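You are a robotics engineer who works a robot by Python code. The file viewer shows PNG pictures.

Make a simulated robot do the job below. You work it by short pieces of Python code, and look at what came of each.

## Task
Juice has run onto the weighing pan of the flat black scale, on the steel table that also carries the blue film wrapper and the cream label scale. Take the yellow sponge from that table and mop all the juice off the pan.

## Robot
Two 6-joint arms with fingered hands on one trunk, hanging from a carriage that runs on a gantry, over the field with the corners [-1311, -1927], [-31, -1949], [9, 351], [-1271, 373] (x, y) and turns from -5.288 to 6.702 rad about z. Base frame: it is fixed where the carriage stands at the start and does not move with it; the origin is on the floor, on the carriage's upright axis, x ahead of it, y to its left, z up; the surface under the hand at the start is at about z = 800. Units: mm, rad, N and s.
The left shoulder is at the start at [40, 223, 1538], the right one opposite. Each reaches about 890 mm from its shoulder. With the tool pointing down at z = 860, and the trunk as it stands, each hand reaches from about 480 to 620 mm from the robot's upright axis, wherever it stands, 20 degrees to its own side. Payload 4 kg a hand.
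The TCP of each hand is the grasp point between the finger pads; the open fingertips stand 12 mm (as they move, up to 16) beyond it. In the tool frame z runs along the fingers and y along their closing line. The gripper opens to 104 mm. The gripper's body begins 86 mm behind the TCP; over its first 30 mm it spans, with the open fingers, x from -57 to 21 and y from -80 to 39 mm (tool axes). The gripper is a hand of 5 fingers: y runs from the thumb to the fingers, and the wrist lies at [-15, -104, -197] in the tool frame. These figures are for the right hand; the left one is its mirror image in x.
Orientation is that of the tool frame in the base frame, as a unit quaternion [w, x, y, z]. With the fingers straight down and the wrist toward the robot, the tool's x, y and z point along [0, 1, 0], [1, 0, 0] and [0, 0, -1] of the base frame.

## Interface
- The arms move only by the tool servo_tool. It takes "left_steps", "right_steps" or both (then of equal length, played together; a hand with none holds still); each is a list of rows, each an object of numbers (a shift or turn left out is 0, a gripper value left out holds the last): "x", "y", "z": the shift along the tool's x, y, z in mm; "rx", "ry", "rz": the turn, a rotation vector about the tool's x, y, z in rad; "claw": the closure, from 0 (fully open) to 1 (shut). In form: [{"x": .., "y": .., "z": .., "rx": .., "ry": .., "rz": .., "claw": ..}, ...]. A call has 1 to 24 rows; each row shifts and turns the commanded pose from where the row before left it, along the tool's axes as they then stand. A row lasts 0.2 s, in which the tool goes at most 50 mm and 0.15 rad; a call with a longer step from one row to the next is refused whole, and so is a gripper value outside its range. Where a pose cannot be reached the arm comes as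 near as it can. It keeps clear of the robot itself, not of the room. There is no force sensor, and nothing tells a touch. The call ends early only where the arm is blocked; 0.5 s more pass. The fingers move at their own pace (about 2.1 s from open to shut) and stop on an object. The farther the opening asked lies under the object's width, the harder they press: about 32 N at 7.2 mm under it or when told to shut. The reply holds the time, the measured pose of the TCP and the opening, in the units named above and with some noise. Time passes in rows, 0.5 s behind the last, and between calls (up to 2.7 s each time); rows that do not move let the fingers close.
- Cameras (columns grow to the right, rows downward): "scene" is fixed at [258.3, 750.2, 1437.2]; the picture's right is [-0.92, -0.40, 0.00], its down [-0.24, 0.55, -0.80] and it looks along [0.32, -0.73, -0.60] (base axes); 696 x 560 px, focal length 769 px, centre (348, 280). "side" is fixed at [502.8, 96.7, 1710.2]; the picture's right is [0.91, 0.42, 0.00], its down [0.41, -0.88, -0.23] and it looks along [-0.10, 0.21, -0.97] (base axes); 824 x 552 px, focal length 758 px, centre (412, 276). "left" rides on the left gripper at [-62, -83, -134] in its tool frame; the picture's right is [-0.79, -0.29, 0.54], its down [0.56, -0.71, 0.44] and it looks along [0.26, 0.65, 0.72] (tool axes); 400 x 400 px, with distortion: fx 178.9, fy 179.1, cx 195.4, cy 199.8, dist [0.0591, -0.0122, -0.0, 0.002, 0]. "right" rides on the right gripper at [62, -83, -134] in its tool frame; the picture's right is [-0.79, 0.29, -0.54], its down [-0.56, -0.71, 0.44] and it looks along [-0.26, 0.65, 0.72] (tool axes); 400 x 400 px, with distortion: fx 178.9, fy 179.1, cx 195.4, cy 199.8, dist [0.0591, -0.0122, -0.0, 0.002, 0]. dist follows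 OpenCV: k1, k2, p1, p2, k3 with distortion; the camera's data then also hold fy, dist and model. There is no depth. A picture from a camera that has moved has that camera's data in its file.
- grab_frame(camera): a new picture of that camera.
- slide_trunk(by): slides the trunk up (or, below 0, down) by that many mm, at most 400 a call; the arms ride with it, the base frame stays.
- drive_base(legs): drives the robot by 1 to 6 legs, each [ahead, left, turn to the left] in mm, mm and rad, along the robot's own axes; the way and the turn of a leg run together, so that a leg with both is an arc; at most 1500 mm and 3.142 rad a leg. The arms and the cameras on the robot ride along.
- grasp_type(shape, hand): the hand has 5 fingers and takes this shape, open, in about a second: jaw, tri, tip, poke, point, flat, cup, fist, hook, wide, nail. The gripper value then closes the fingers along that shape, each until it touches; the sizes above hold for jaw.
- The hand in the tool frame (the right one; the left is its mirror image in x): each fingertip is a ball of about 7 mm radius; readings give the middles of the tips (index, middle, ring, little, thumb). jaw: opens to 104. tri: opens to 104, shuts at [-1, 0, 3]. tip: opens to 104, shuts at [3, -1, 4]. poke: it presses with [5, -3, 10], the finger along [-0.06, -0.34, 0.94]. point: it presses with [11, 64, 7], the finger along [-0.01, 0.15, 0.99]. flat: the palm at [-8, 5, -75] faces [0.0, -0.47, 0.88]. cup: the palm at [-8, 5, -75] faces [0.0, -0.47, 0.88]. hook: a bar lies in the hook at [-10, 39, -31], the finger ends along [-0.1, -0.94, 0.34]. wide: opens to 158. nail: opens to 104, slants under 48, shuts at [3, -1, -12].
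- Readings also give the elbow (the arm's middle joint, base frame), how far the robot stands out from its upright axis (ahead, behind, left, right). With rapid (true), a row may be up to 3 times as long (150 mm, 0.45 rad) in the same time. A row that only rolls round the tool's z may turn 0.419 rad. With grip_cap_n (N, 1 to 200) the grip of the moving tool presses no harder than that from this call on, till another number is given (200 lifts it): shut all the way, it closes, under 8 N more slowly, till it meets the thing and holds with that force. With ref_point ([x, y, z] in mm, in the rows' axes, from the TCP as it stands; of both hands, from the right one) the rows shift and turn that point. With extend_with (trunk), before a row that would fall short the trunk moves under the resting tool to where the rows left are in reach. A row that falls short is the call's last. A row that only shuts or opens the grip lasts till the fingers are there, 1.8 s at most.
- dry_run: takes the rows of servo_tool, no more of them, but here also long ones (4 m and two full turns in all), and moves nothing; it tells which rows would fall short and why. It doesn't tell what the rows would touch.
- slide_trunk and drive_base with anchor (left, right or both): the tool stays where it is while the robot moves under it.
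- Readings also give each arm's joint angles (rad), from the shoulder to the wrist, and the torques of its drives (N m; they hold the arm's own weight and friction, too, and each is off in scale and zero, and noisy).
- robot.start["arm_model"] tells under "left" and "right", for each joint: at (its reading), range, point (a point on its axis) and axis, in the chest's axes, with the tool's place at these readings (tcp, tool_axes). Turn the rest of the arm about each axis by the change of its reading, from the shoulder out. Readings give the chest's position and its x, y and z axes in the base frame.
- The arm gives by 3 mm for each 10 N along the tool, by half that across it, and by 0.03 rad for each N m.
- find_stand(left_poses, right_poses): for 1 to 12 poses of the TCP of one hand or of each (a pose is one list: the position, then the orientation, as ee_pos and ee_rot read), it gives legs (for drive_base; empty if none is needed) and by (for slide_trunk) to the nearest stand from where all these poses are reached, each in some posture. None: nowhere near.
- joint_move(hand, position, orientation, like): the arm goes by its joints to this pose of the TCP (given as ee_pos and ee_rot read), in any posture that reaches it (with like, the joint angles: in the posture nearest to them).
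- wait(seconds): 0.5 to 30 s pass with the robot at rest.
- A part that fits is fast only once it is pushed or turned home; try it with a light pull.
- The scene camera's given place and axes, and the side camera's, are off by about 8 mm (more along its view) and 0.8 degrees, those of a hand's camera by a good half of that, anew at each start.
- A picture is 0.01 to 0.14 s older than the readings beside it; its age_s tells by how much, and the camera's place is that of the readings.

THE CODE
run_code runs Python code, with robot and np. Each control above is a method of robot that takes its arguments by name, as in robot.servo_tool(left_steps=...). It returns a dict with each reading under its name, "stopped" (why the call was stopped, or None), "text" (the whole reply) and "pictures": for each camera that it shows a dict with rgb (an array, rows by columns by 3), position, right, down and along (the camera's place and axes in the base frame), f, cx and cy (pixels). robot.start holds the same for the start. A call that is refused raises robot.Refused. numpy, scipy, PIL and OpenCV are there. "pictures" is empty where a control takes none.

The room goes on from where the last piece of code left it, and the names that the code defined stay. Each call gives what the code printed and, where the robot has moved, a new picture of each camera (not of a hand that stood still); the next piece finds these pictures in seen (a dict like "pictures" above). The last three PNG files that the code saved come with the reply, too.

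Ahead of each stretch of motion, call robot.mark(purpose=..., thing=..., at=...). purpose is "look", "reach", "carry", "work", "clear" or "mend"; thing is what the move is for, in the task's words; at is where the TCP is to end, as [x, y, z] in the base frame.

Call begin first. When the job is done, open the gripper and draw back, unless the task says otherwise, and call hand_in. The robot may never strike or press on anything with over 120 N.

Request:
begin()

```text
The code runs in /workdir/runs/start0.
t: 0.0
left_ee_pos: [352.8, 357.2, 1099.5]
left_ee_rot: [-0.001, 0.708, 0.707, 0.0]
left_gripper_width: 103.6
left_shape: jaw
left_fingertips: [[-10.8, 58.5, 3.2], [10.4, 58.9, 3.8], [31.1, 59.3, -0.2], [54.4, 54.8, -17.2], [0.3, -59.7, 1.3]]
left_joint angles: [-0.478, 0.578, 0.0, 2.272, 0.269, -1.098, 0.407]
left_joint torques: [2.07, 5.42, -0.37, 8.83, -1.5, 1.04, -0.05]
left_elbow: [-68.5, 410.5, 1267.4]
right_ee_pos: [615.8, 90.5, 980.3]
right_ee_rot: [0.0, 0.707, 0.707, 0.0]
right_gripper_width: 103.8
right_shape: jaw
right_fingertips: [[11.0, 57.6, 3.1], [-10.2, 58.8, 4.2], [-31.5, 58.8, 0.3], [-55.2, 55.3, -17.8], [0.3, -59.0, 2.2]]
right_joint angles: [0.826, -0.396, 0.0, 0.307, 2.435, 0.623, -2.461]
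right_joint torques: [17.76, -8.41, 0.21, 7.36, 0.66, -0.68, -0.18]
right_elbow: [295.2, -90.2, 1346.4]
trunk travel left (down, up): [-711.0, 89.0]
robot x, y, heading: [0.5, -1.0, -0.002]
stands out: [692.0, 136.0, 486.0, 296.0]
chest position: [-0.3, -0.6, 1538.0]
chest axes: [[1.0, 0.0, 0.0], [0.0, 1.0, 0.0], [0.0, 0.0, 1.0]]
at 0 s; pictures: scene, right, left, side
```

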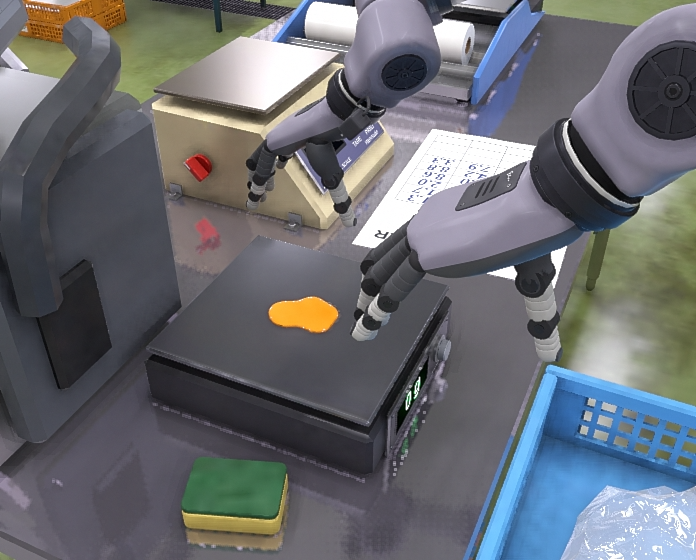

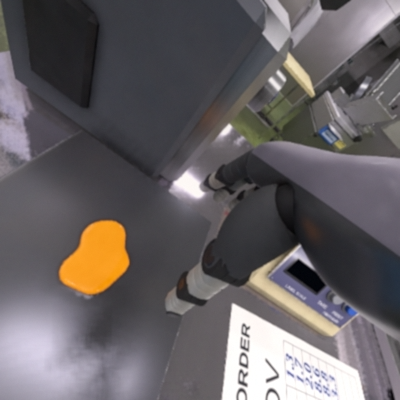

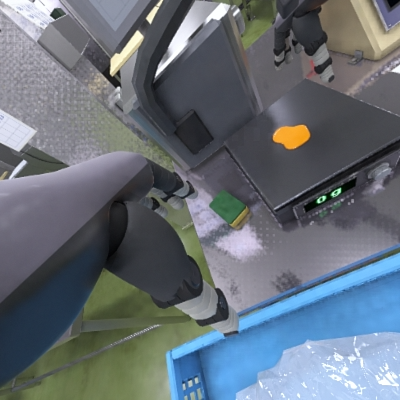

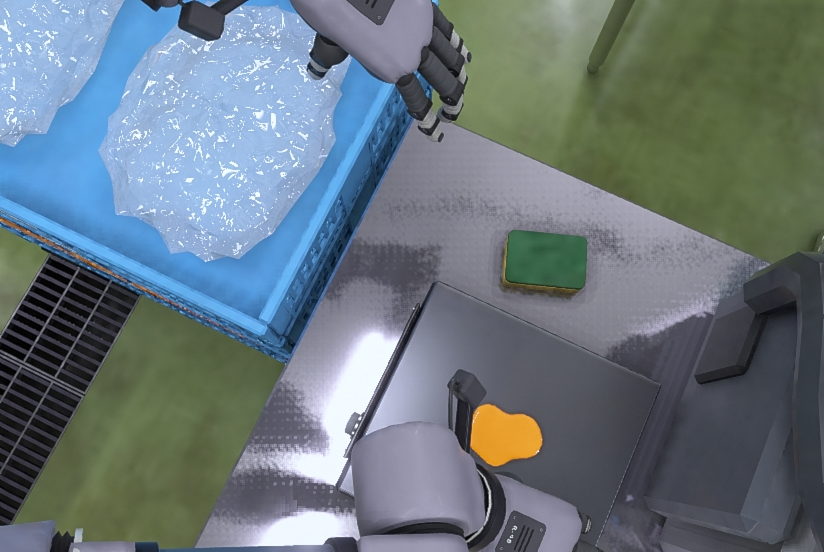

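```python
from PIL import Image
import cv2, json
S=robot.start
print(S.keys())
for k,v in S['pictures'].items():
    print(k,{a:(b if a!='rgb' else b.shape) for a,b in v.items()})
print(S['arm_model'])
print(S['text'])
def crop(p,box,sc,name):
    im=Image.fromarray(p['rgb']).crop(box)
    im=im.resize((im.width*sc,im.height*sc),Image.BICUBIC); im.save(name)
P=S['pictures']
crop(P['scene'],(130,400,330,560),5,'a.png')
crop(P['side'],(470,200,620,320),6,'b.png')
crop(P['scene'],(120,200,480,500),3,'c.png')
```

```text
dict_keys(['stopped', 'text', 't', 'left_ee_pos', 'left_ee_rot', 'left_gripper_width', 'left_shape', 'left_fingertips', 'left_joint angles', 'left_joint torques', 'left_elbow', 'right_ee_pos', 'right_ee_rot', 'right_gripper_width', 'right_shape', 'right_fingertips', 'right_joint angles', 'right_joint torques', 'right_elbow', 'trunk travel left (down, up)', 'robot x, y, heading', 'stands out', 'chest position', 'chest axes', 'pictures', 'arm_model'])
scene {'position': array([ 258.3,  750.2, 1437.2]), 'right': array([-0.9152, -0.4031,  0.    ]), 'down': array([-0.2422,  0.5498, -0.7994]), 'along': array([ 0.3222, -0.7316, -0.6008]), 'f': 769.3, 'cx': 348.0, 'cy': 280.0, 'age_s': 0.09, 'rgb': (560, 696, 3)}
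right {'position': array([ 533.4,  151.4, 1112.9]), 'right': array([ 0.2889, -0.7887,  0.5426]), 'down': array([-0.706 , -0.5584, -0.4358]), 'along': array([ 0.6467, -0.2572, -0.7181]), 'f': 178.9, 'cx': 195.4, 'cy': 199.8, 'fy': 179.1, 'dist': array([ 0.0591, -0.0122, -0.    ,  0.002 ,  0.    ]), 'model': 'radial', 'age_s': 0.038, 'rgb': (400, 400, 3)}
left {'position': array([ 269.4,  295.2, 1233.3]), 'right': array([-0.2894, -0.7893, -0.5416]), 'down': array([-0.7064,  0.5579, -0.4357]), 'along': array([ 0.6461,  0.2565, -0.719 ]), 'f': 178.9, 'cx': 195.4, 'cy': 199.8, 'fy': 179.1, 'dist': array([ 0.0591, -0.0122, -0.    ,  0.002 ,  0.    ]), 'model': 'radial', 'age_s': 0.02, 'rgb': (400, 400, 3)}
side {'position': array([ 502.8,   96.7, 1710.2]), 'right': array([0.9059, 0.4235, 0.    ]), 'down': array([ 0.4123, -0.8819, -0.2285]), 'along': array([-0.0968,  0.207 , -0.9736]), 'f': 758.3, 'cx': 412.0, 'cy': 276.0, 'age_s': 0.111, 'rgb': (552, 824, 3)}
{'left': {'at': [-0.47839, 0.57805, 0.0, 2.27172, 0.26843, -1.09729, 0.40719], 'range': [[-1.15192, 2.96706], [-0.40143, 2.56563], [0.0, 0.0], [0.03491, 2.51327], [-2.86234, 2.86234], [-2.00713, 2.00713], [-3.00197, 3.00197]], 'point': [[40.0, 152.3, 0.0], [40.0, 223.0, 0.0], [0.2, 279.4, -76.7], [-65.8, 411.0, -269.8], [34.2, 388.8, -283.3], [248.7, 372.3, -241.6], [281.8, 372.3, -285.5]], 'axis': [[0.0, -1.0, 0.0], [0.8877, 0.0, -0.4604], [0.0, 0.0, 0.0], [-0.2516, -0.8375, -0.4851], [-0.9271, 0.3524, -0.1276], [-0.3163, -0.9183, -0.2382], [-0.6017, 0.0, 0.7987]], 'slides': [False, False, False, False, False, False, False], 'tcp': [353.2, 357.3, -438.9], 'tool_axes': [[0.0, 1.0, 0.0], [1.0, 0.0, -0.0001], [-0.0001, 0.0, -1.0]]}, 'right': {'at': [0.82484, -0.39602, 0.0, 0.30683, 2.43421, 0.62378, -2.46057], 'range': [[-1.15192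, 2.96706], [-0.40143, 2.56563], [0.0, 0.0], [0.03491, 2.51327], [-2.86234, 2.86234], [-2.00713, 2.00713], [-3.00197, 3.00197]], 'point': [[40.0, -152.4, 0.0], [40.0, -223.0, 0.0], [110.0, -183.2, -64.6], [293.7, -90.3, -193.2], [364.5, -50.4, -257.2], [511.7, 75.5, -359.7], [544.8, 75.5, -403.6]], 'axis': [[0.0, -1.0, 0.0], [-0.6786, 0.0, -0.7345], [0.0, 0.0, 0.0], [0.2833, -0.9226, -0.2618], [0.8509, 0.3677, -0.3751], [-0.5028, 0.7769, -0.379], [0.6019, 0.0, -0.7985]], 'slides': [False, False, False, False, False, False, False], 'tcp': [616.2, 90.4, -556.9], 'tool_axes': [[0.0, 1.0, 0.0], [1.0, 0.0, 0.0001], [0.0001, 0.0, -1.0]]}}
t: 0.0
left_ee_pos: [352.8, 357.2, 1099.5]
left_ee_rot: [-0.001, 0.708, 0.707, 0.0]
left_gripper_width: 103.6
left_shape: jaw
left_fingertips: [[-10.8, 58.5, 3.2], [10.4, 58.9, 3.8], [31.1, 59.3, -0.2], [54.4, 54.8, -17.2], [0.3, -59.7, 1.3]]
left_joint angles: [-0.478, 0.578, 0.0, 2.272, 0.269, -1.098, 0.407]
left_joint torques: [2.07, 5.42, -0.37, 8.83, -1.5, 1.04, -0.05]
left_elbow: [-68.5, 410.5, 1267.4]
right_ee_pos: [615.8, 90.5, 980.3]
right_ee_rot: [0.0, 0.707, 0.707, 0.0]
right_gripper_width: 103.8
right_shape: jaw
right_fingertips: [[11.0, 57.6, 3.1], [-10.2, 58.8, 4.2], [-31.5, 58.8, 0.3], [-55.2, 55.3, -17.8], [0.3, -59.0, 2.2]]
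right_joint angles: [0.826, -0.396, 0.0, 0.307, 2.435, 0.623, -2.461]
right_joint torques: [17.76, -8.41, 0.21, 7.36, 0.66, -0.68, -0.18]
right_elbow: [295.2, -90.2, 1346.4]
trunk travel left (down, up): [-711.0, 89.0]
robot x, y, heading: [0.5, -1.0, -0.002]
stands out: [692.0, 136.0, 486.0, 296.0]
chest position: [-0.3, -0.6, 1538.0]
chest axes: [[1.0, 0.0, 0.0], [0.0, 1.0, 0.0], [0.0, 0.0, 1.0]]
at 0 s; pictures: a.png, b.png, c.png
```

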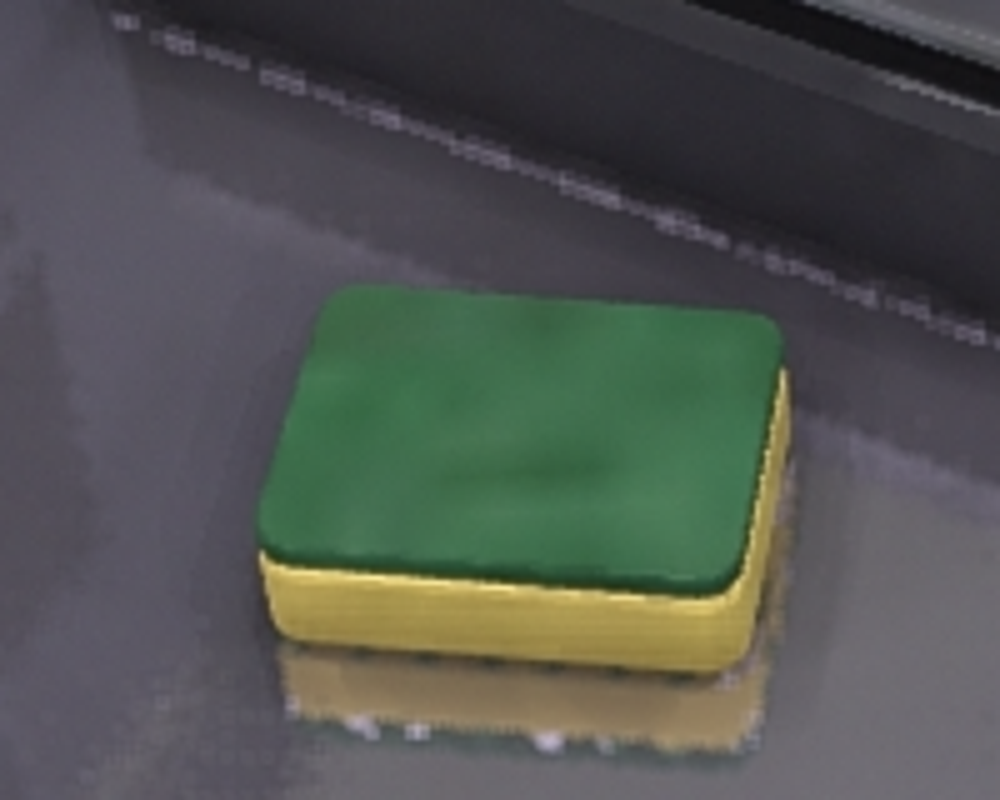

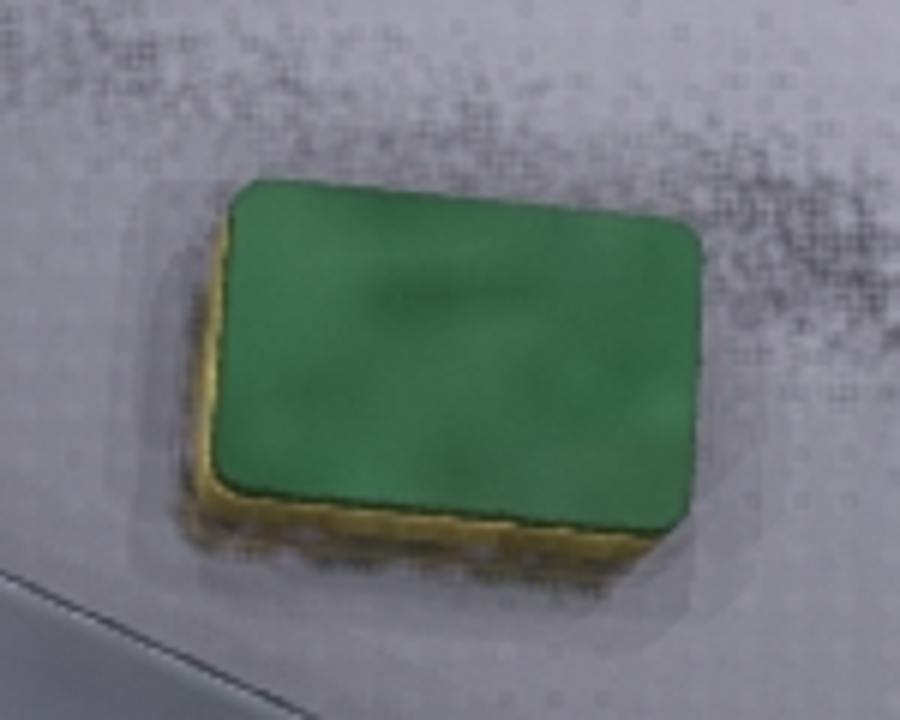

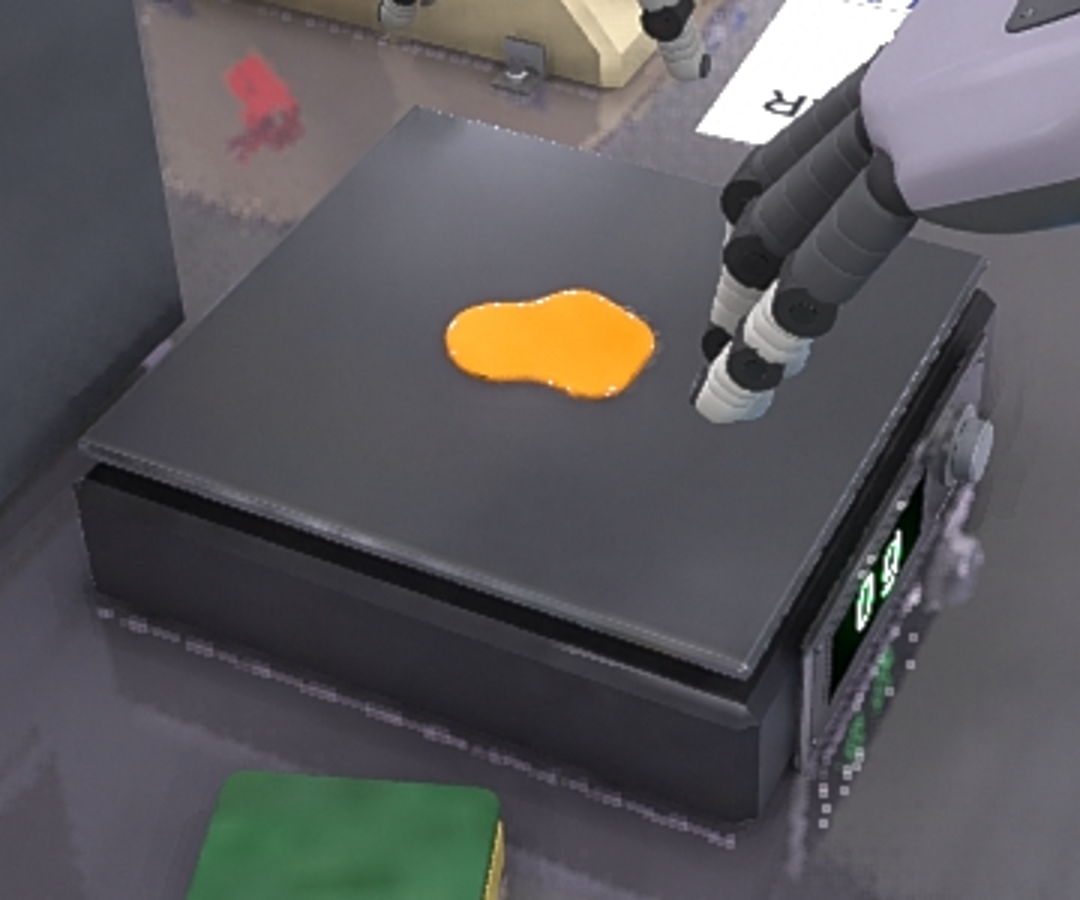

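```python
crop(P['side'],(320,260,680,552),3,'a.png')
crop(P['left'],(180,60,400,280),5,'b.png')
crop(P['right'],(0,100,260,400),4,'c.png')
def ray(p,u,v):
    if 'dist' in p:
        K=np.array([[p['f'],0,p['cx']],[0,p['fy'],p['cy']],[0,0,1]])
        x,y=cv2.undistortPoints(np.array([[[u,v]]],float),K,np.array(p['dist']))[0,0]
    else:
        x,y=(u-p['cx'])/p['f'],(v-p['cy'])/p['f']
    d=p['along']+x*p['right']+y*p['down']
    return np.array(p['position'],float),d/np.linalg.norm(d)
def proj(p,X):
    d=np.array(X,float)-p['position']
    x,y,z=d@p['right'],d@p['down'],d@p['along']
    x/=z;y/=z
    if 'dist' in p:
        k1,k2,p1,p2,k3=p['dist'];r2=x*x+y*y;g=1+k1*r2+k2*r2*r2
        x,y=x*g+2*p1*x*y+p2*(r2+2*x*x),y*g+p1*(r2+2*y*y)+2*p2*x*y
        return np.array([p['f']*x+p['cx'],p['fy']*y+p['cy']])
    return np.array([p['f']*x+p['cx'],p['f']*y+p['cy']])
def tri(obs):
    A=np.zeros((3,3));b=np.zeros(3);R=[ray(*o) for o in obs]
    for o,d in R:
        M=np.eye(3)-np.outer(d,d);A+=M;b+=M@o
    X=np.linalg.solve(A,b)
    return X.round(1),[round(float(np.linalg.norm(np.cross(X-o,d))),1) for o,d in R]
def onz(p,u,v,z):
    o,d=ray(p,u,v);return (o+d*(z-o[2])/d[2]).round(1)
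def cen(p,lo,hi,box=None):
    h=cv2.cvtColor(p['rgb'],cv2.COLOR_RGB2HSV);m=cv2.inRange(h,lo,hi)
    if box:
        mm=np.zeros_like(m);mm[box[1]:box[3],box[0]:box[2]]=m[box[1]:box[3],box[0]:box[2]];m=mm
    n,l,st,c=cv2.connectedComponentsWithStats(m)
    i=1+np.argmax(st[1:,4]);return c[i],st[i],(l==i)
J={k:cen(P[k],(10,150,180),(25,255,255)) for k in P}
print({k:v[:2] for k,v in J.items()})
import itertools
for a,b in itertools.combinations(P,2):
    print(a,b,tri([(P[a],*J[a][0]),(P[b],*J[b][0])]))
G={'scene':cen(P['scene'],(50,80,40),(85,255,255),(170,440,300,540)),'side':cen(P['side'],(50,80,40),(85,255,255),(490,220,600,300)),'left':cen(P['left'],(50,60,40),(85,255,255),(200,185,255,235))}
print({k:v[:2] for k,v in G.items()})
for a,b in itertools.combinations(G,2):
    print(a,b,tri([(P[a],*G[a][0]),(P[b],*G[b][0])]))
```

```text
{'scene': (array([304.170441  , 314.20262217]), array([ 269,  298,   69,   34, 1678], dtype=int32)), 'right': (array([ 96.4313839 , 258.29212507]), array([  59,  221,   70,   73, 3454], dtype=int32)), 'left': (array([291.75913621, 136.0448505 ]), array([273, 125,  37,  24, 602], dtype=int32)), 'side': (array([503.49060809, 435.35307227]), array([ 471,  405,   71,   61, 3141], dtype=int32))}
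scene right (array([582.9, 148.5, 877.3]), [4.5, 4.5])
scene left (array([578.3, 148.1, 877.3]), [0.1, 0.1])
scene side (array([579.5, 154.2, 881.9]), [4.0, 4.0])
right left (array([587.3, 147.2, 869.4]), [3.1, 3.1])
right side (array([578.7, 151.6, 918.6]), [1.7, 1.7])
left side (array([581. , 152. , 877.7]), [4.7, 4.7])
{'scene': (array([234.42799694, 487.61126005]), array([ 182,  458,  105,   60, 5222], dtype=int32)), 'side': (array([546.07743691, 259.07125186]), array([ 506,  231,   81,   58, 4042], dtype=int32)), 'left': (array([226.91097923, 205.83976261]), array([210, 190,  35,  34, 674], dtype=int32))}
scene side (array([548.8, 366.9, 838.2]), [3.0, 3.0])
scene left (array([548.5, 361.5, 830.3]), [1.0, 1.0])
side left (array([551.1, 366.7, 827.7]), [4.7, 4.7])
at 0 s; pictures: a.png, b.png, c.png
```

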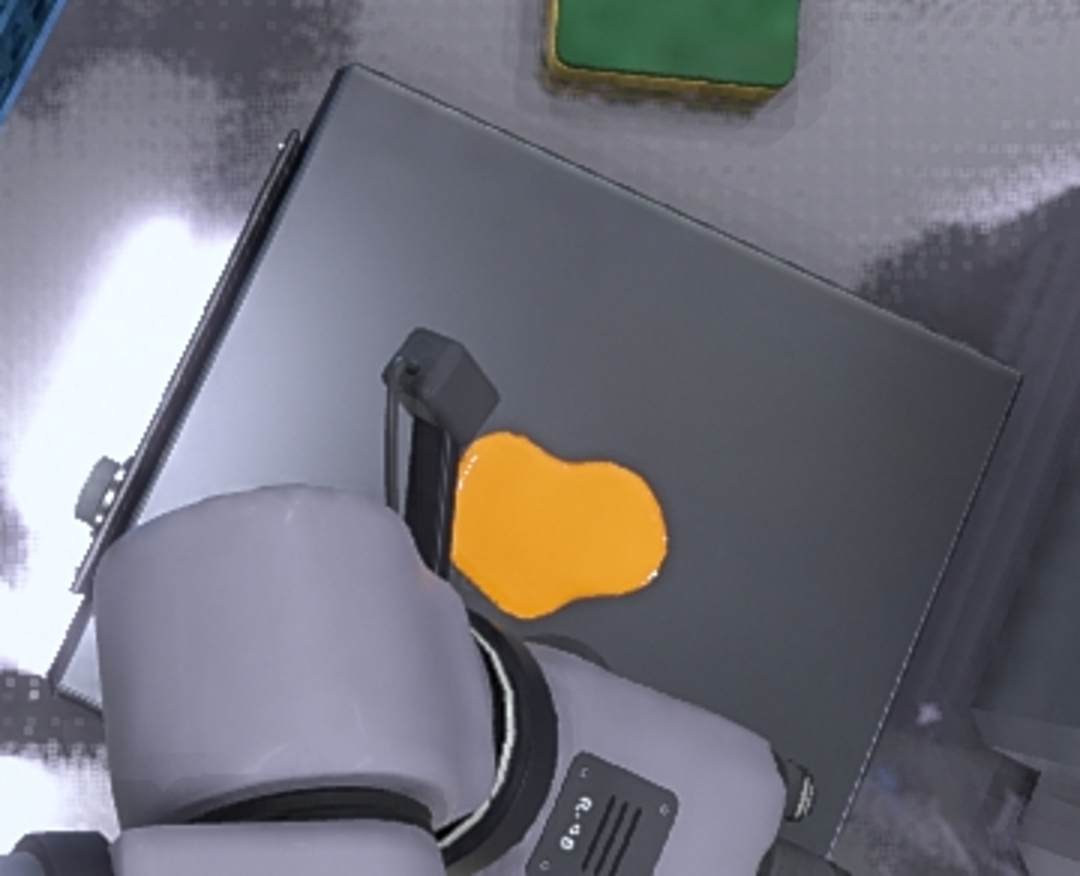

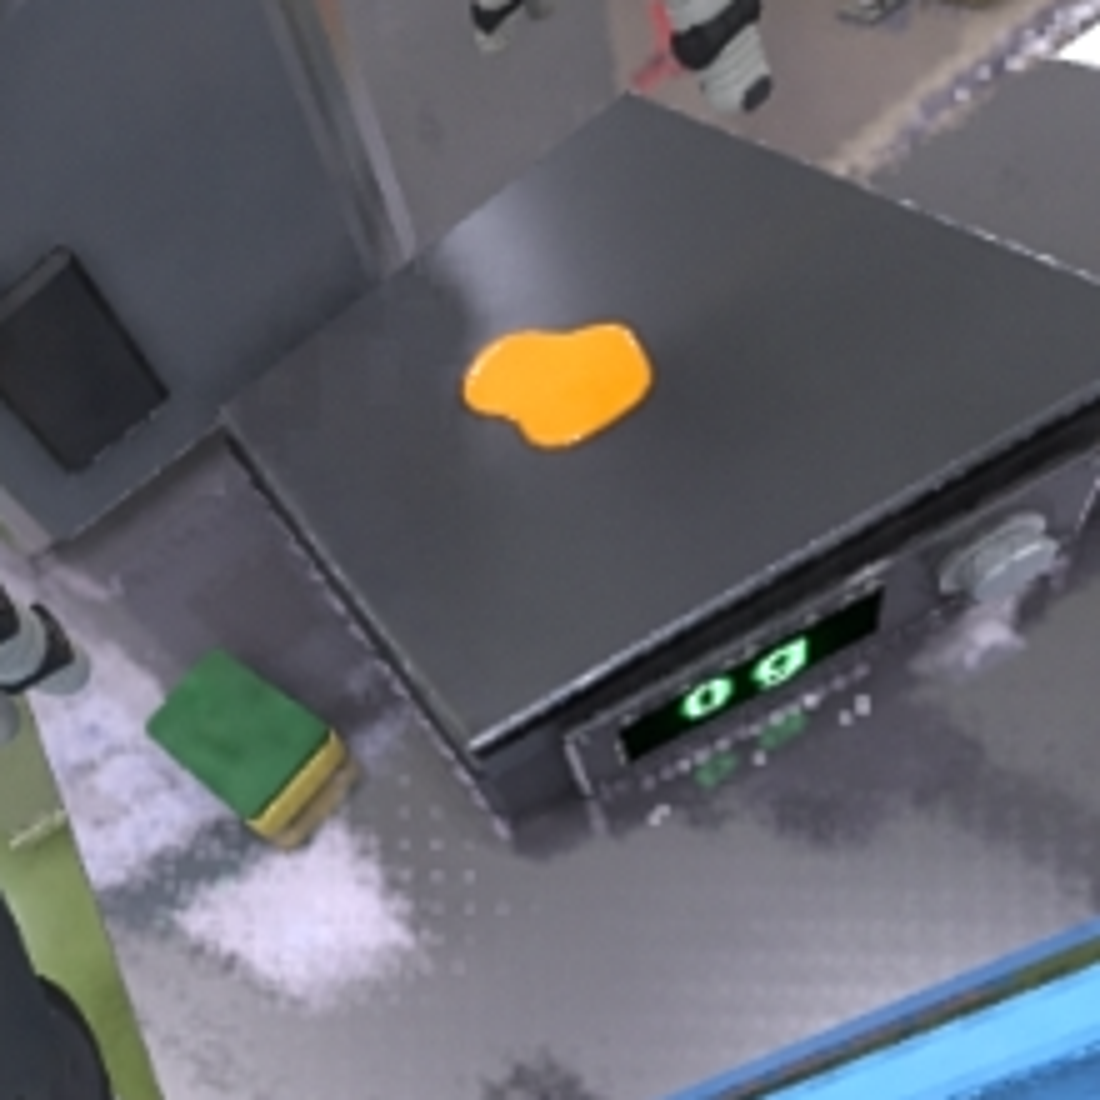

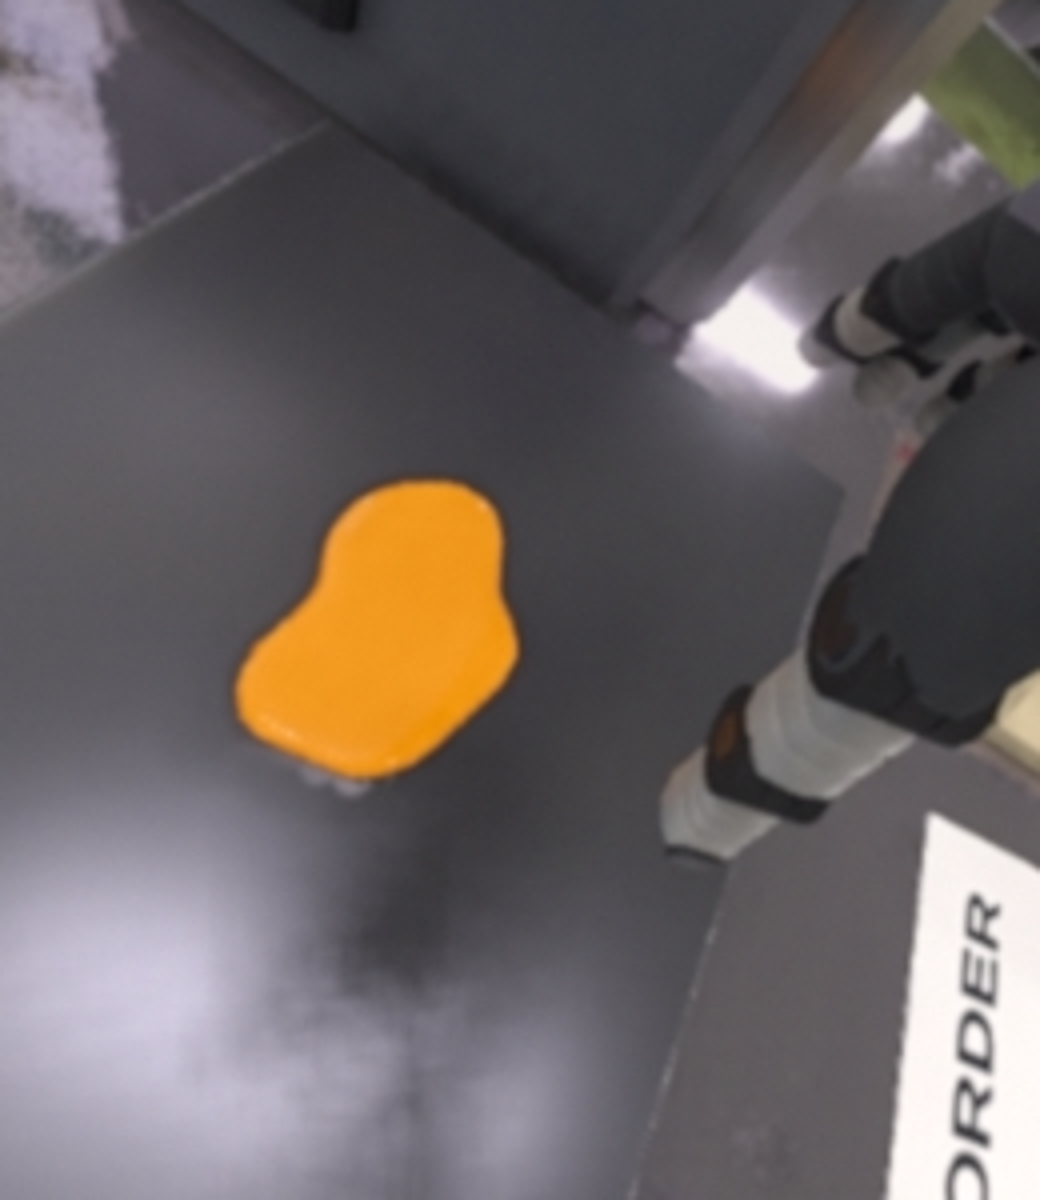

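```python
from scipy.spatial.transform import Rotation as Ro
from scipy.optimize import least_squares
def Rq(q): return Ro.from_quat([q[1],q[2],q[3],q[0]]).as_matrix()
def tips(r,h):
    R=Rq(r[h+'_ee_rot']);return np.array(r[h+'_ee_pos'])+np.array(r[h+'_fingertips'])@R.T
def overlay(p,pts,box,sc,name,rad=None):
    im=np.array(Image.fromarray(p['rgb']).crop(box).resize(((box[2]-box[0])*sc,(box[3]-box[1])*sc),Image.BICUBIC))
    for X in pts:
        uv=(proj(p,X)-box[:2])*sc
        r=3 if rad is None else int(rad*p['f']/((np.array(X)-p['position'])@p['along'])*sc)
        cv2.circle(im,(int(uv[0]),int(uv[1])),r,(255,0,0),1)
    Image.fromarray(im).save(name)
T=np.vstack([tips(S,'left'),tips(S,'right')]);print(T.round(1))
overlay(P['scene'],T,(230,150,580,380),3,'a.png',7)
overlay(P['side'],T,(290,20,490,160),5,'b.png',7)
overlay(P['left'],T,(140,0,360,350),3,'c.png',7)
for k in P: print(k,[proj(P[k],t).round(1).tolist() for t in T])
```

```text
[[ 411.3  346.3 1096.2]
 [ 411.7  367.5 1095.6]
 [ 412.1  388.2 1099.7]
 [ 407.7  411.5 1116.7]
 [ 293.1  357.6 1098.3]
 [ 673.4  101.5  977.2]
 [ 674.6   80.3  976.1]
 [ 674.6   59.   980. ]
 [ 671.1   35.3  998.1]
 [ 556.8   90.8  978.1]]
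scene [[379.9, 298.9], [367.9, 316.7], [355.6, 329.9], [347.7, 333.2], [541.7, 351.5], [245.0, 202.2], [253.3, 194.2], [261.9, 183.0], [273.0, 161.2], [341.4, 218.9]]
right [[521.9, 225.1], [534.8, 242.7], [534.5, 260.2], [502.0, 274.1], [427.5, 141.0], [200.9, 189.2], [214.9, 199.5], [230.8, 208.2], [257.3, 215.6], [168.9, 308.8]]
left [[189.1, 189.3], [175.2, 199.6], [159.6, 207.7], [134.6, 215.8], [219.8, 309.3], [277.6, 67.4], [286.9, 59.7], [296.5, 49.4], [308.6, 29.5], [323.5, 78.1]]
side [[438.3, 140.6], [448.8, 120.5], [459.2, 98.9], [466.8, 65.3], [322.1, 76.0], [582.1, 529.7], [574.3, 552.2], [566.3, 575.3], [556.4, 602.8], [461.8, 485.1]]
at 0 s; pictures: a.png, b.png, c.png
```

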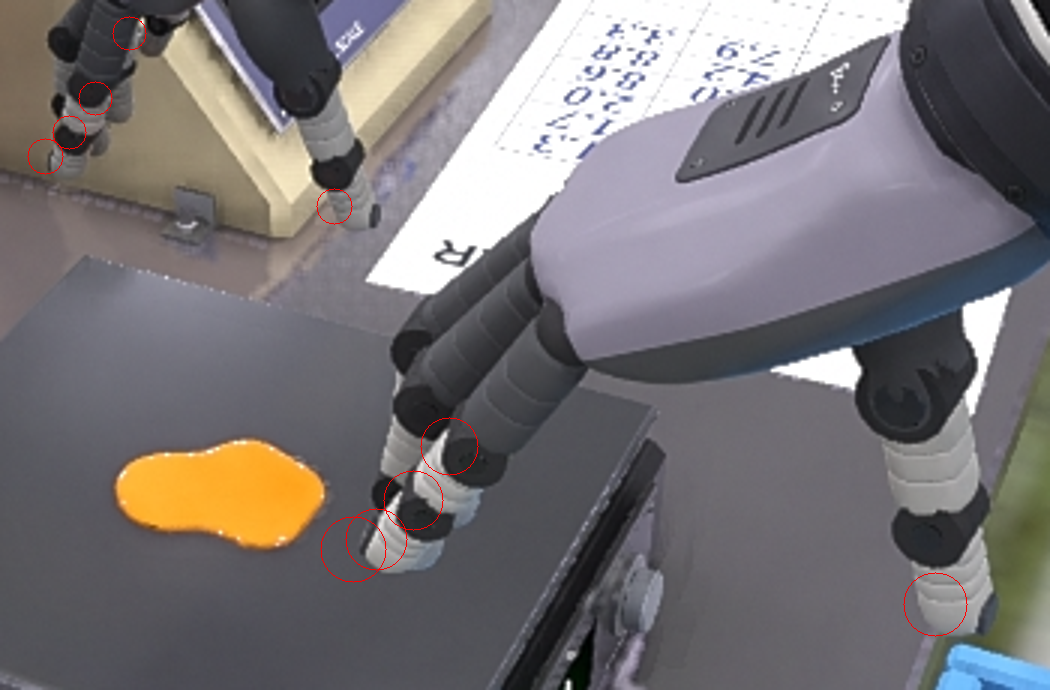

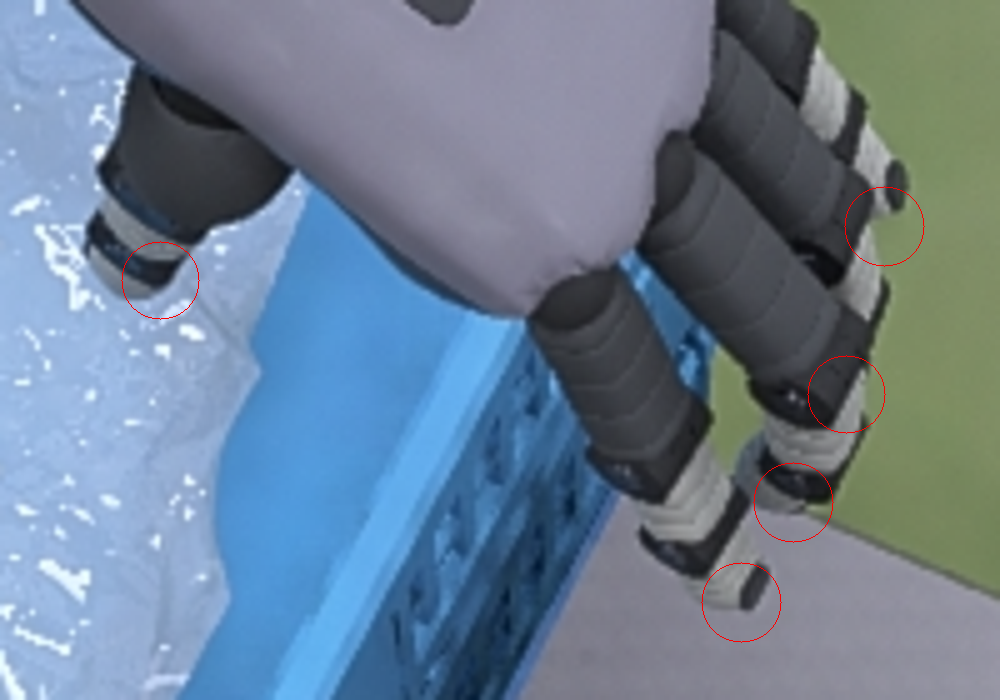

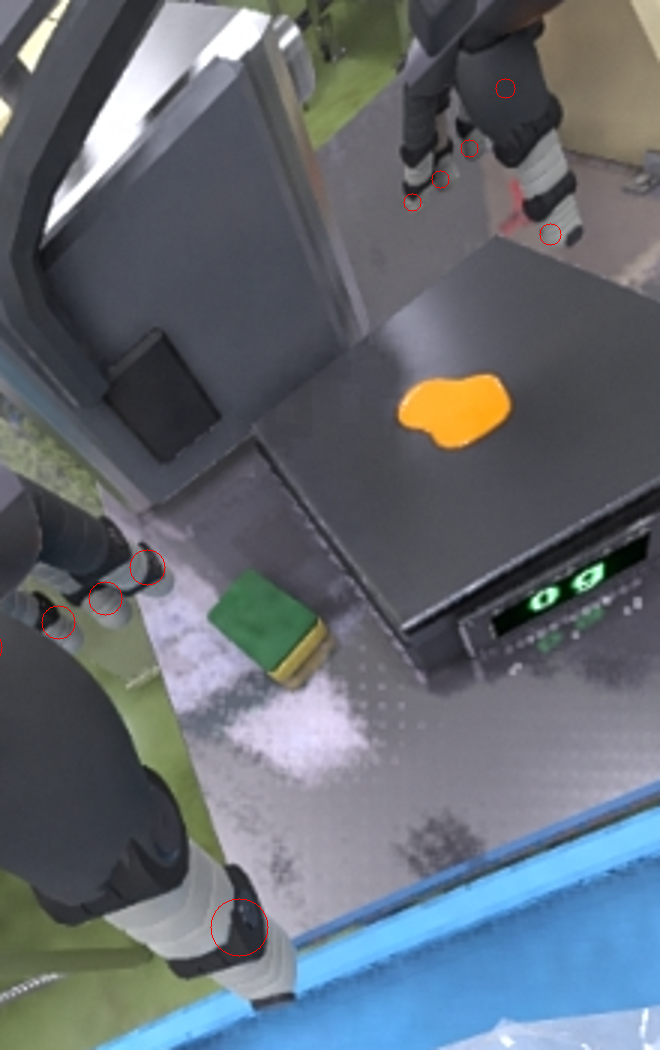

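```python
obs={
'A':{'scene':(368.3,424),'side':(436.7,280.7),'left':(274.4,209)},
'B':{'scene':(146.7,347),'side':(660.7,384.7),'left':(224.4,141.6),'right':(82.5,130)},
'C':{'scene':(258.3,235.7),'left':(306,78.6),'right':(211.2,221.7)},
'D':{'scene':(449,286),'side':(336,487.3)},
'paper':{'scene':(352.3,243.7),'right':(232.5,303)},
'J':{k:tuple(J[k][0]+0.5) for k in J},
# sponge top corners (virtual sharp corners)
's1':{'scene':(130+328/5,400+283/5),'side':(470+686/6,200+535/6),'left':(180+218/5,60+648/5)},
's2':{'scene':(130+793/5,400+313/5),'side':(470+210/6,200+487/6),'left':(180+335/5,60+728/5)},
's3':{'scene':(130+740/5,400+585/5),'side':(470+236/6,200+177/6),'left':(180+248/5,60+820/5)},
's4':{'scene':(130+250/5,400+548/5),'side':(470+706/6,200+220/6),'left':(180+143/5,60+728/5)},
}
cams=['scene','side','left','right']
def adj(p,d):
    q=dict(p);R=Ro.from_rotvec(d[3:]).as_matrix()
    q['position']=p['position']+d[:3]
    for a in('right','down','along'):q[a]=R@p[a]
    return q
names=list(obs)
X0=np.array([tri([(P[c],*uv) for c,uv in obs[n].items()])[0] for n in names])
sig={'scene':(5,0.009),'side':(5,0.009),'left':(3,0.005),'right':(3,0.005)}
def res(x):
    D=x[:24].reshape(4,6);X=x[24:].reshape(-1,3);r=[]
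    Q={c:adj(P[c],D[i]) for i,c in enumerate(cams)}
    for i,c in enumerate(cams): r+=list(D[i,:3]/sig[c][0])+list(D[i,3:]/sig[c][1])
    for j,n in enumerate(names):
        for c,uv in obs[n].items(): r+=list((proj(Q[c],X[j])-uv)/(1.5 if n=='J' else 0.8))
    z=X[:4,2];r+=list((z-z.mean())/0.5);r.append((X[5,2]-z.mean()-1)/1)
    z=X[6:10,2];r+=list((z-z.mean())/0.5)
    r.append((X[4,2]-800.5)/3)
    return np.array(r)
sol=least_squares(res,np.r_[np.zeros(24),X0.ravel()])
D=sol.x[:24].reshape(4,6);X=sol.x[24:].reshape(-1,3)
print(D.round(4));print(2*sol.cost)
cov=np.linalg.inv(sol.jac.T@sol.jac);sd=np.sqrt(np.diag(cov))[24:].reshape(-1,3)
for n,x,x0,s in zip(names,X,X0,sd):print(n,x.round(1),x0,s.round(1))
Q={c:adj(P[c],D[i]) for i,c in enumerate(cams)}
DD={c:D[i] for i,c in enumerate(cams)}
s=X[6:10];print('sponge centre',s.mean(0),[ (np.linalg.norm(s[i]-s[(i+1)%4]).round(1),np.degrees(np.arctan2(*(s[i]-s[(i+1)%4])[[1,0]])).round(1)) for i in range(4)])
zp=X[:4,2].mean()
for c in cams:
    cs,_=cv2.findContours(J[c][2].astype(np.uint8),cv2.RETR_EXTERNAL,cv2.CHAIN_APPROX_NONE)
    W=np.array([onz(Q[c],u+.5,v+.5,zp+1) for u,v in cs[0][:,0]]);print(c,W.min(0),W.max(0))
    if c=='side':JW=W
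# sponge bottom: front edge in scene
for z in (795,800,805): print(z,onz(Q['scene'],130+500/5,400+657/5,z))
print('top front mid',(s[2]+s[3])/2)
print('crate corner near table far',tri([(Q['scene'],550,367),(Q['side'],266,333)]))
print('table corner',onz(Q['side'],424,112,800),onz(Q['side'],768,262,800),onz(Q['side'],195,550,800))
```

```text
[[-7.9260e-01  6.3348e+00  7.3567e+00 -1.7000e-03 -2.7000e-03  3.0000e-03]
 [ 2.0484e+00 -2.3262e+00 -5.8274e+00 -5.8000e-03  0.0000e+00 -5.2000e-03]
 [ 3.9649e+00 -1.2630e+00  5.1800e-01 -6.0000e-04 -4.6000e-03  4.0000e-04]
 [-4.4170e+00 -1.8010e-01 -1.0553e+00 -1.1000e-03  4.8000e-03  2.1000e-03]]
34.325596969922294
A [451.4 272.4 878.6] [445.9 276.7 881. ] [2.3 2.3 3. ]
B [718.7 267.3 878.7] [715.5 269.5 880.1] [3.  2.4 3. ]
C [715.4  23.6 878.7] [712.9  24.3 877.4] [3.5 3.2 3. ]
D [447.4  25.6 878.6] [443.6  31.3 877.6] [2.6 3.  3. ]
paper [ 639.4 -115.7  800.5] [ 649.5 -140.5  775.2] [3.4 4.9 2.9]
J [583.1 148.1 879.6] [581.9 150.  876.5] [2.7 2.5 3.1]
s1 [610.1 345.5 832.5] [602.7 349.4 834.6] [2.8 2.4 3.4]
s2 [520.8 314.6 832.7] [514.3 319.1 836.6] [2.5 2.4 3.4]
s3 [500.4 375.6 832.5] [494.3 379.4 837.5] [2.5 2.4 3.4]
s4 [589.1 406.2 832.6] [581.8 409.6 836.9] [2.8 2.5 3.4]
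sponge centre [555.11217547 360.47012711 832.57437026] [(np.float64(94.4), np.float64(19.1)), (np.float64(64.3), np.float64(-71.5)), (np.float64(93.8), np.float64(-161.0)), (np.float64(64.2), np.float64(109.1))]
scene [547.2 114.4 879.7] [624.9 175.5 879.7]
side [547.8 114.9 879.7] [625.3 176.5 879.7]
left [548.1 116.3 879.7] [622.6 177.  879.7]
right [549.  115.2 879.7] [626.9 177.6 879.7]
795 [549.9 386.2 795. ]
800 [547.6 389.1 800. ]
805 [545.4 391.9 805. ]
top front mid [544.77074037 390.89383842 832.54422747]
crate corner near table far (array([306.4, 138.5, 894.3]), [2.3, 2.3])
table corner [339.3 484.8 800. ] [805.4 480.4 800. ] [ 326.2 -109.6  800. ]
at 0 s; pictures: none, as the robot has not moved
```

```python
AM=S['arm_model']
def Rdown(deg):
    a=np.radians(deg);y=np.array([np.cos(a),np.sin(a),0]);z=np.array([0,0,-1.]);return np.c_[np.cross(y,z),y,z]
def quat(R):
    q=Ro.from_matrix(R).as_quat();return [float(q[3]),float(q[0]),float(q[1]),float(q[2])]
def fk(h,q):
    m=AM[h];R=np.eye(3);t=np.zeros(3);pts=[]
    for i in range(7):
        p=np.array(m['point'][i]);pts.append(R@p+t)
        a=np.array(m['axis'][i])
        if not a.any():continue
        Ri=Ro.from_rotvec(a/np.linalg.norm(a)*(q[i]-m['at'][i])).as_matrix()
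        t=t+R@(p-Ri@p);R=R@Ri
    return R@np.array(m['tcp'])+t,R@np.array(m['tool_axes']).T,np.array(pts)
def ik(h,p,R,q0,chest):
    m=AM[h];idx=[0,1,3,4,5,6];rg=np.array(m['range'])[idx]
    def f(x):
        q=np.zeros(7);q[idx]=x;pp,RR,_=fk(h,q)
        return np.r_[pp+chest-p,300*Ro.from_matrix(RR@R.T).as_rotvec()]
    s=least_squares(f,np.clip(np.array(q0)[idx],rg[:,0]+1e-4,rg[:,1]-1e-4),bounds=(rg[:,0],rg[:,1]))
    q=np.zeros(7);q[idx]=s.x;return q,np.linalg.norm(s.fun),fk(h,q)[2]+chest
np.set_printoptions(suppress=True,linewidth=160)
for dz in (0,-100,-150,-200,-250,-300):
    ch=np.array([0,0,1538+dz]);print('dz',dz)
    q=S['left_joint angles']
    for p,a in [((450,370,1000+dz/2),-35),((555,360,900),-71),((555,360,826),-71),((560,220,905),-71),((585,148,905),-71),((610,75,905),-71)]:
        q,e,pts=ik('left',np.array(p),Rdown(a),q,ch);print('  ',p,q.round(2),round(e,1),'elbow',pts[3].round(),'wrist',pts[5].round())
L=[[555,360,826]+quat(Rdown(-71)),[560,220,905]+quat(Rdown(-71)),[610,75,905]+quat(Rdown(-71))]
print(robot.find_stand(left_poses=L)['text'])
print('slicer base',onz(Q['scene'],182,305,801),onz(Q['scene'],40,441,801))
print('slicer box',tri([(Q['scene'],59,388),(Q['left'],180+72/5,60+470/5),(Q['side'],698,383)]))
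print('label scale top', onz(Q['scene'],268,111,950),onz(Q['scene'],326,229,801))
```

```text
dz 0
   (450, 370, 1000.0) [-0.04  0.48  0.    1.66  0.86 -1.08 -0.65] 0.0 elbow [  59.  383. 1233.] wrist [ 373.  442. 1197.]
   (555, 360, 900) [ 0.74  0.29  0.    0.34  0.93 -1.14 -1.84] 33.2 elbow [ 286.  320. 1316.] wrist [ 505.  446. 1118.]
   (555, 360, 826) [ 0.66  0.26  0.    0.34  0.95 -1.   -1.9 ] 75.1 elbow [ 268.  310. 1294.] wrist [ 472.  426. 1074.]
   (560, 220, 905) [ 0.77  0.08  0.    0.32  0.81 -1.04 -1.7 ] 5.3 elbow [ 300.  252. 1312.] wrist [ 535.  322. 1106.]
   (585, 148, 905) [ 0.79 -0.03  0.    0.3   0.72 -0.95 -1.6 ] 16.3 elbow [ 306.  212. 1318.] wrist [ 549.  249. 1112.]
   (610, 75, 905) [ 0.81 -0.15  0.    0.29  0.62 -0.86 -1.5 ] 34.9 elbow [ 307.  173. 1325.] wrist [ 554.  178. 1122.]
dz -100
   (450, 370, 950.0) [-0.06  0.57  0.    1.81  0.88 -1.15 -0.53] 0.0 elbow [  54.  407. 1146.] wrist [ 373.  442. 1147.]
   (555, 360, 900) [ 0.63  0.34  0.    0.81  0.92 -1.43 -1.55] 0.0 elbow [ 256.  338. 1194.] wrist [ 535.  464. 1097.]
   (555, 360, 826) [ 0.78  0.3   0.    0.34  0.92 -1.19 -1.82] 19.7 elbow [ 292.  324. 1224.] wrist [ 517.  453. 1035.]
   (560, 220, 905) [ 0.5   0.1   0.    1.12  0.71 -1.44 -1.31] 0.0 elbow [ 231.  257. 1152.] wrist [ 540.  324. 1102.]
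   (585, 148, 905) [ 0.59 -0.04  0.    0.99  0.58 -1.36 -1.28] 0.0 elbow [ 255.  209. 1168.] wrist [ 565.  252. 1102.]
   (610, 75, 905) [ 0.72 -0.16  0.    0.73  0.5  -1.21 -1.27] 0.0 elbow [ 287.  168. 1203.] wrist [ 590.  179. 1102.]
dz -150
   (450, 370, 925.0) [-0.06  0.61  0.    1.88  0.9  -1.17 -0.46] 0.0 elbow [  53.  421. 1105.] wrist [ 373.  442. 1122.]
   (555, 360, 900) [ 0.57  0.38  0.    1.07  0.95 -1.55 -1.39] 0.0 elbow [ 237.  349. 1134.] wrist [ 535.  464. 1097.]
   (555, 360, 826) [ 0.71  0.32  0.    0.59  0.91 -1.35 -1.67] 0.0 elbow [ 277.  332. 1161.] wrist [ 535.  464. 1023.]
   (560, 220, 905) [ 0.48  0.11  0.    1.31  0.71 -1.57 -1.2 ] 0.0 elbow [ 226.  260. 1099.] wrist [ 540.  324. 1102.]
   (585, 148, 905) [ 0.56 -0.05  0.    1.18  0.56 -1.51 -1.19] 0.0 elbow [ 249.  207. 1113.] wrist [ 565.  252. 1102.]
   (610, 75, 905) [ 0.67 -0.18  0.    0.98  0.45 -1.39 -1.17] 0.0 elbow [ 274.  162. 1141.] wrist [ 590.  179. 1102.]
dz -200
   (450, 370, 900.0) [-0.06  0.66  0.    1.94  0.93 -1.2  -0.4 ] 0.0 elbow [  53.  435. 1065.] wrist [ 373.  442. 1097.]
   (555, 360, 900) [ 0.55  0.41  0.    1.24  0.99 -1.65 -1.27] 0.0 elbow [ 231.  361. 1085.] wrist [ 535.  464. 1097.]
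   (555, 360, 826) [ 0.59  0.36  0.    0.96  0.94 -1.5  -1.46] 0.0 elbow [ 244.  344. 1087.] wrist [ 535.  464. 1023.]
   (560, 220, 905) [ 0.5   0.12  0.    1.44  0.73 -1.69 -1.1 ] 0.0 elbow [ 229.  264. 1052.] wrist [ 540.  324. 1102.]
   (585, 148, 905) [ 0.57 -0.05  0.    1.33  0.56 -1.64 -1.1 ] 0.0 elbow [ 251.  206. 1065.] wrist [ 565.  252. 1102.]
   (610, 75, 905) [ 0.66 -0.19  0.    1.14  0.43 -1.53 -1.1 ] 0.0 elbow [ 272.  157. 1091.] wrist [ 590.  179. 1102.]
dz -250
   (450, 370, 875.0) [-0.06  0.72  0.    1.99  0.96 -1.21 -0.34] 0.0 elbow [  55.  450. 1028.] wrist [ 373.  442. 1072.]
   (555, 360, 900) [ 0.57  0.45  0.    1.37  1.04 -1.74 -1.15] 0.0 elbow [ 232.  372. 1042.] wrist [ 535.  464. 1097.]
   (555, 360, 826) [ 0.55  0.4   0.    1.17  0.97 -1.61 -1.32] 0.0 elbow [ 233.  355. 1034.] wrist [ 535.  464. 1023.]
   (560, 220, 905) [ 0.53  0.13  0.    1.55  0.75 -1.79 -1.01] 0.0 elbow [ 239.  268. 1009.] wrist [ 540.  324. 1102.]
   (585, 148, 905) [ 0.6  -0.05  0.    1.44  0.57 -1.75 -1.03] 0.0 elbow [ 259.  204. 1022.] wrist [ 565.  252. 1102.]
   (610, 75, 905) [ 0.69 -0.21  0.    1.26  0.42 -1.65 -1.03] 0.0 elbow [ 277.  153. 1047.] wrist [ 590.  179. 1102.]
dz -300
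   (450, 370, 850.0) [-0.05  0.78  0.    2.04  0.99 -1.23 -0.28] 0.0 elbow [ 57. 465. 992.] wrist [ 373.  442. 1047.]
   (555, 360, 900) [ 0.6   0.48  0.    1.46  1.09 -1.82 -1.05] 0.0 elbow [ 238.  383. 1004.] wrist [ 535.  464. 1097.]
   (555, 360, 826) [ 0.56  0.43  0.    1.31  1.02 -1.7  -1.21] 0.0 elbow [230. 367. 988.] wrist [ 535.  464. 1023.]
   (560, 220, 905) [ 0.58  0.14  0.    1.64  0.79 -1.9  -0.92] 0.0 elbow [252. 272. 970.] wrist [ 540.  324. 1102.]
   (585, 148, 905) [ 0.65 -0.06  0.    1.52  0.58 -1.86 -0.95] 0.0 elbow [272. 204. 983.] wrist [ 565.  252. 1102.]
   (610, 75, 905) [ 0.73 -0.22  0.    1.35  0.42 -1.77 -0.97] 0.0 elbow [ 287.  149. 1008.] wrist [ 590.  179. 1102.]
legs: [[0.0, 0.0, -0.262]]
by: -400.0
slicer base [788.7 111.  801. ] [796.6 374.5 801. ]
slicer box (array([775.3, 334.3, 856.6]), [10.2, 34.1, 42.6])
label scale top [ 812.4 -191.2  950. ] [ 691.8 -135.7  801. ]
at 0 s; pictures: scene, side
```

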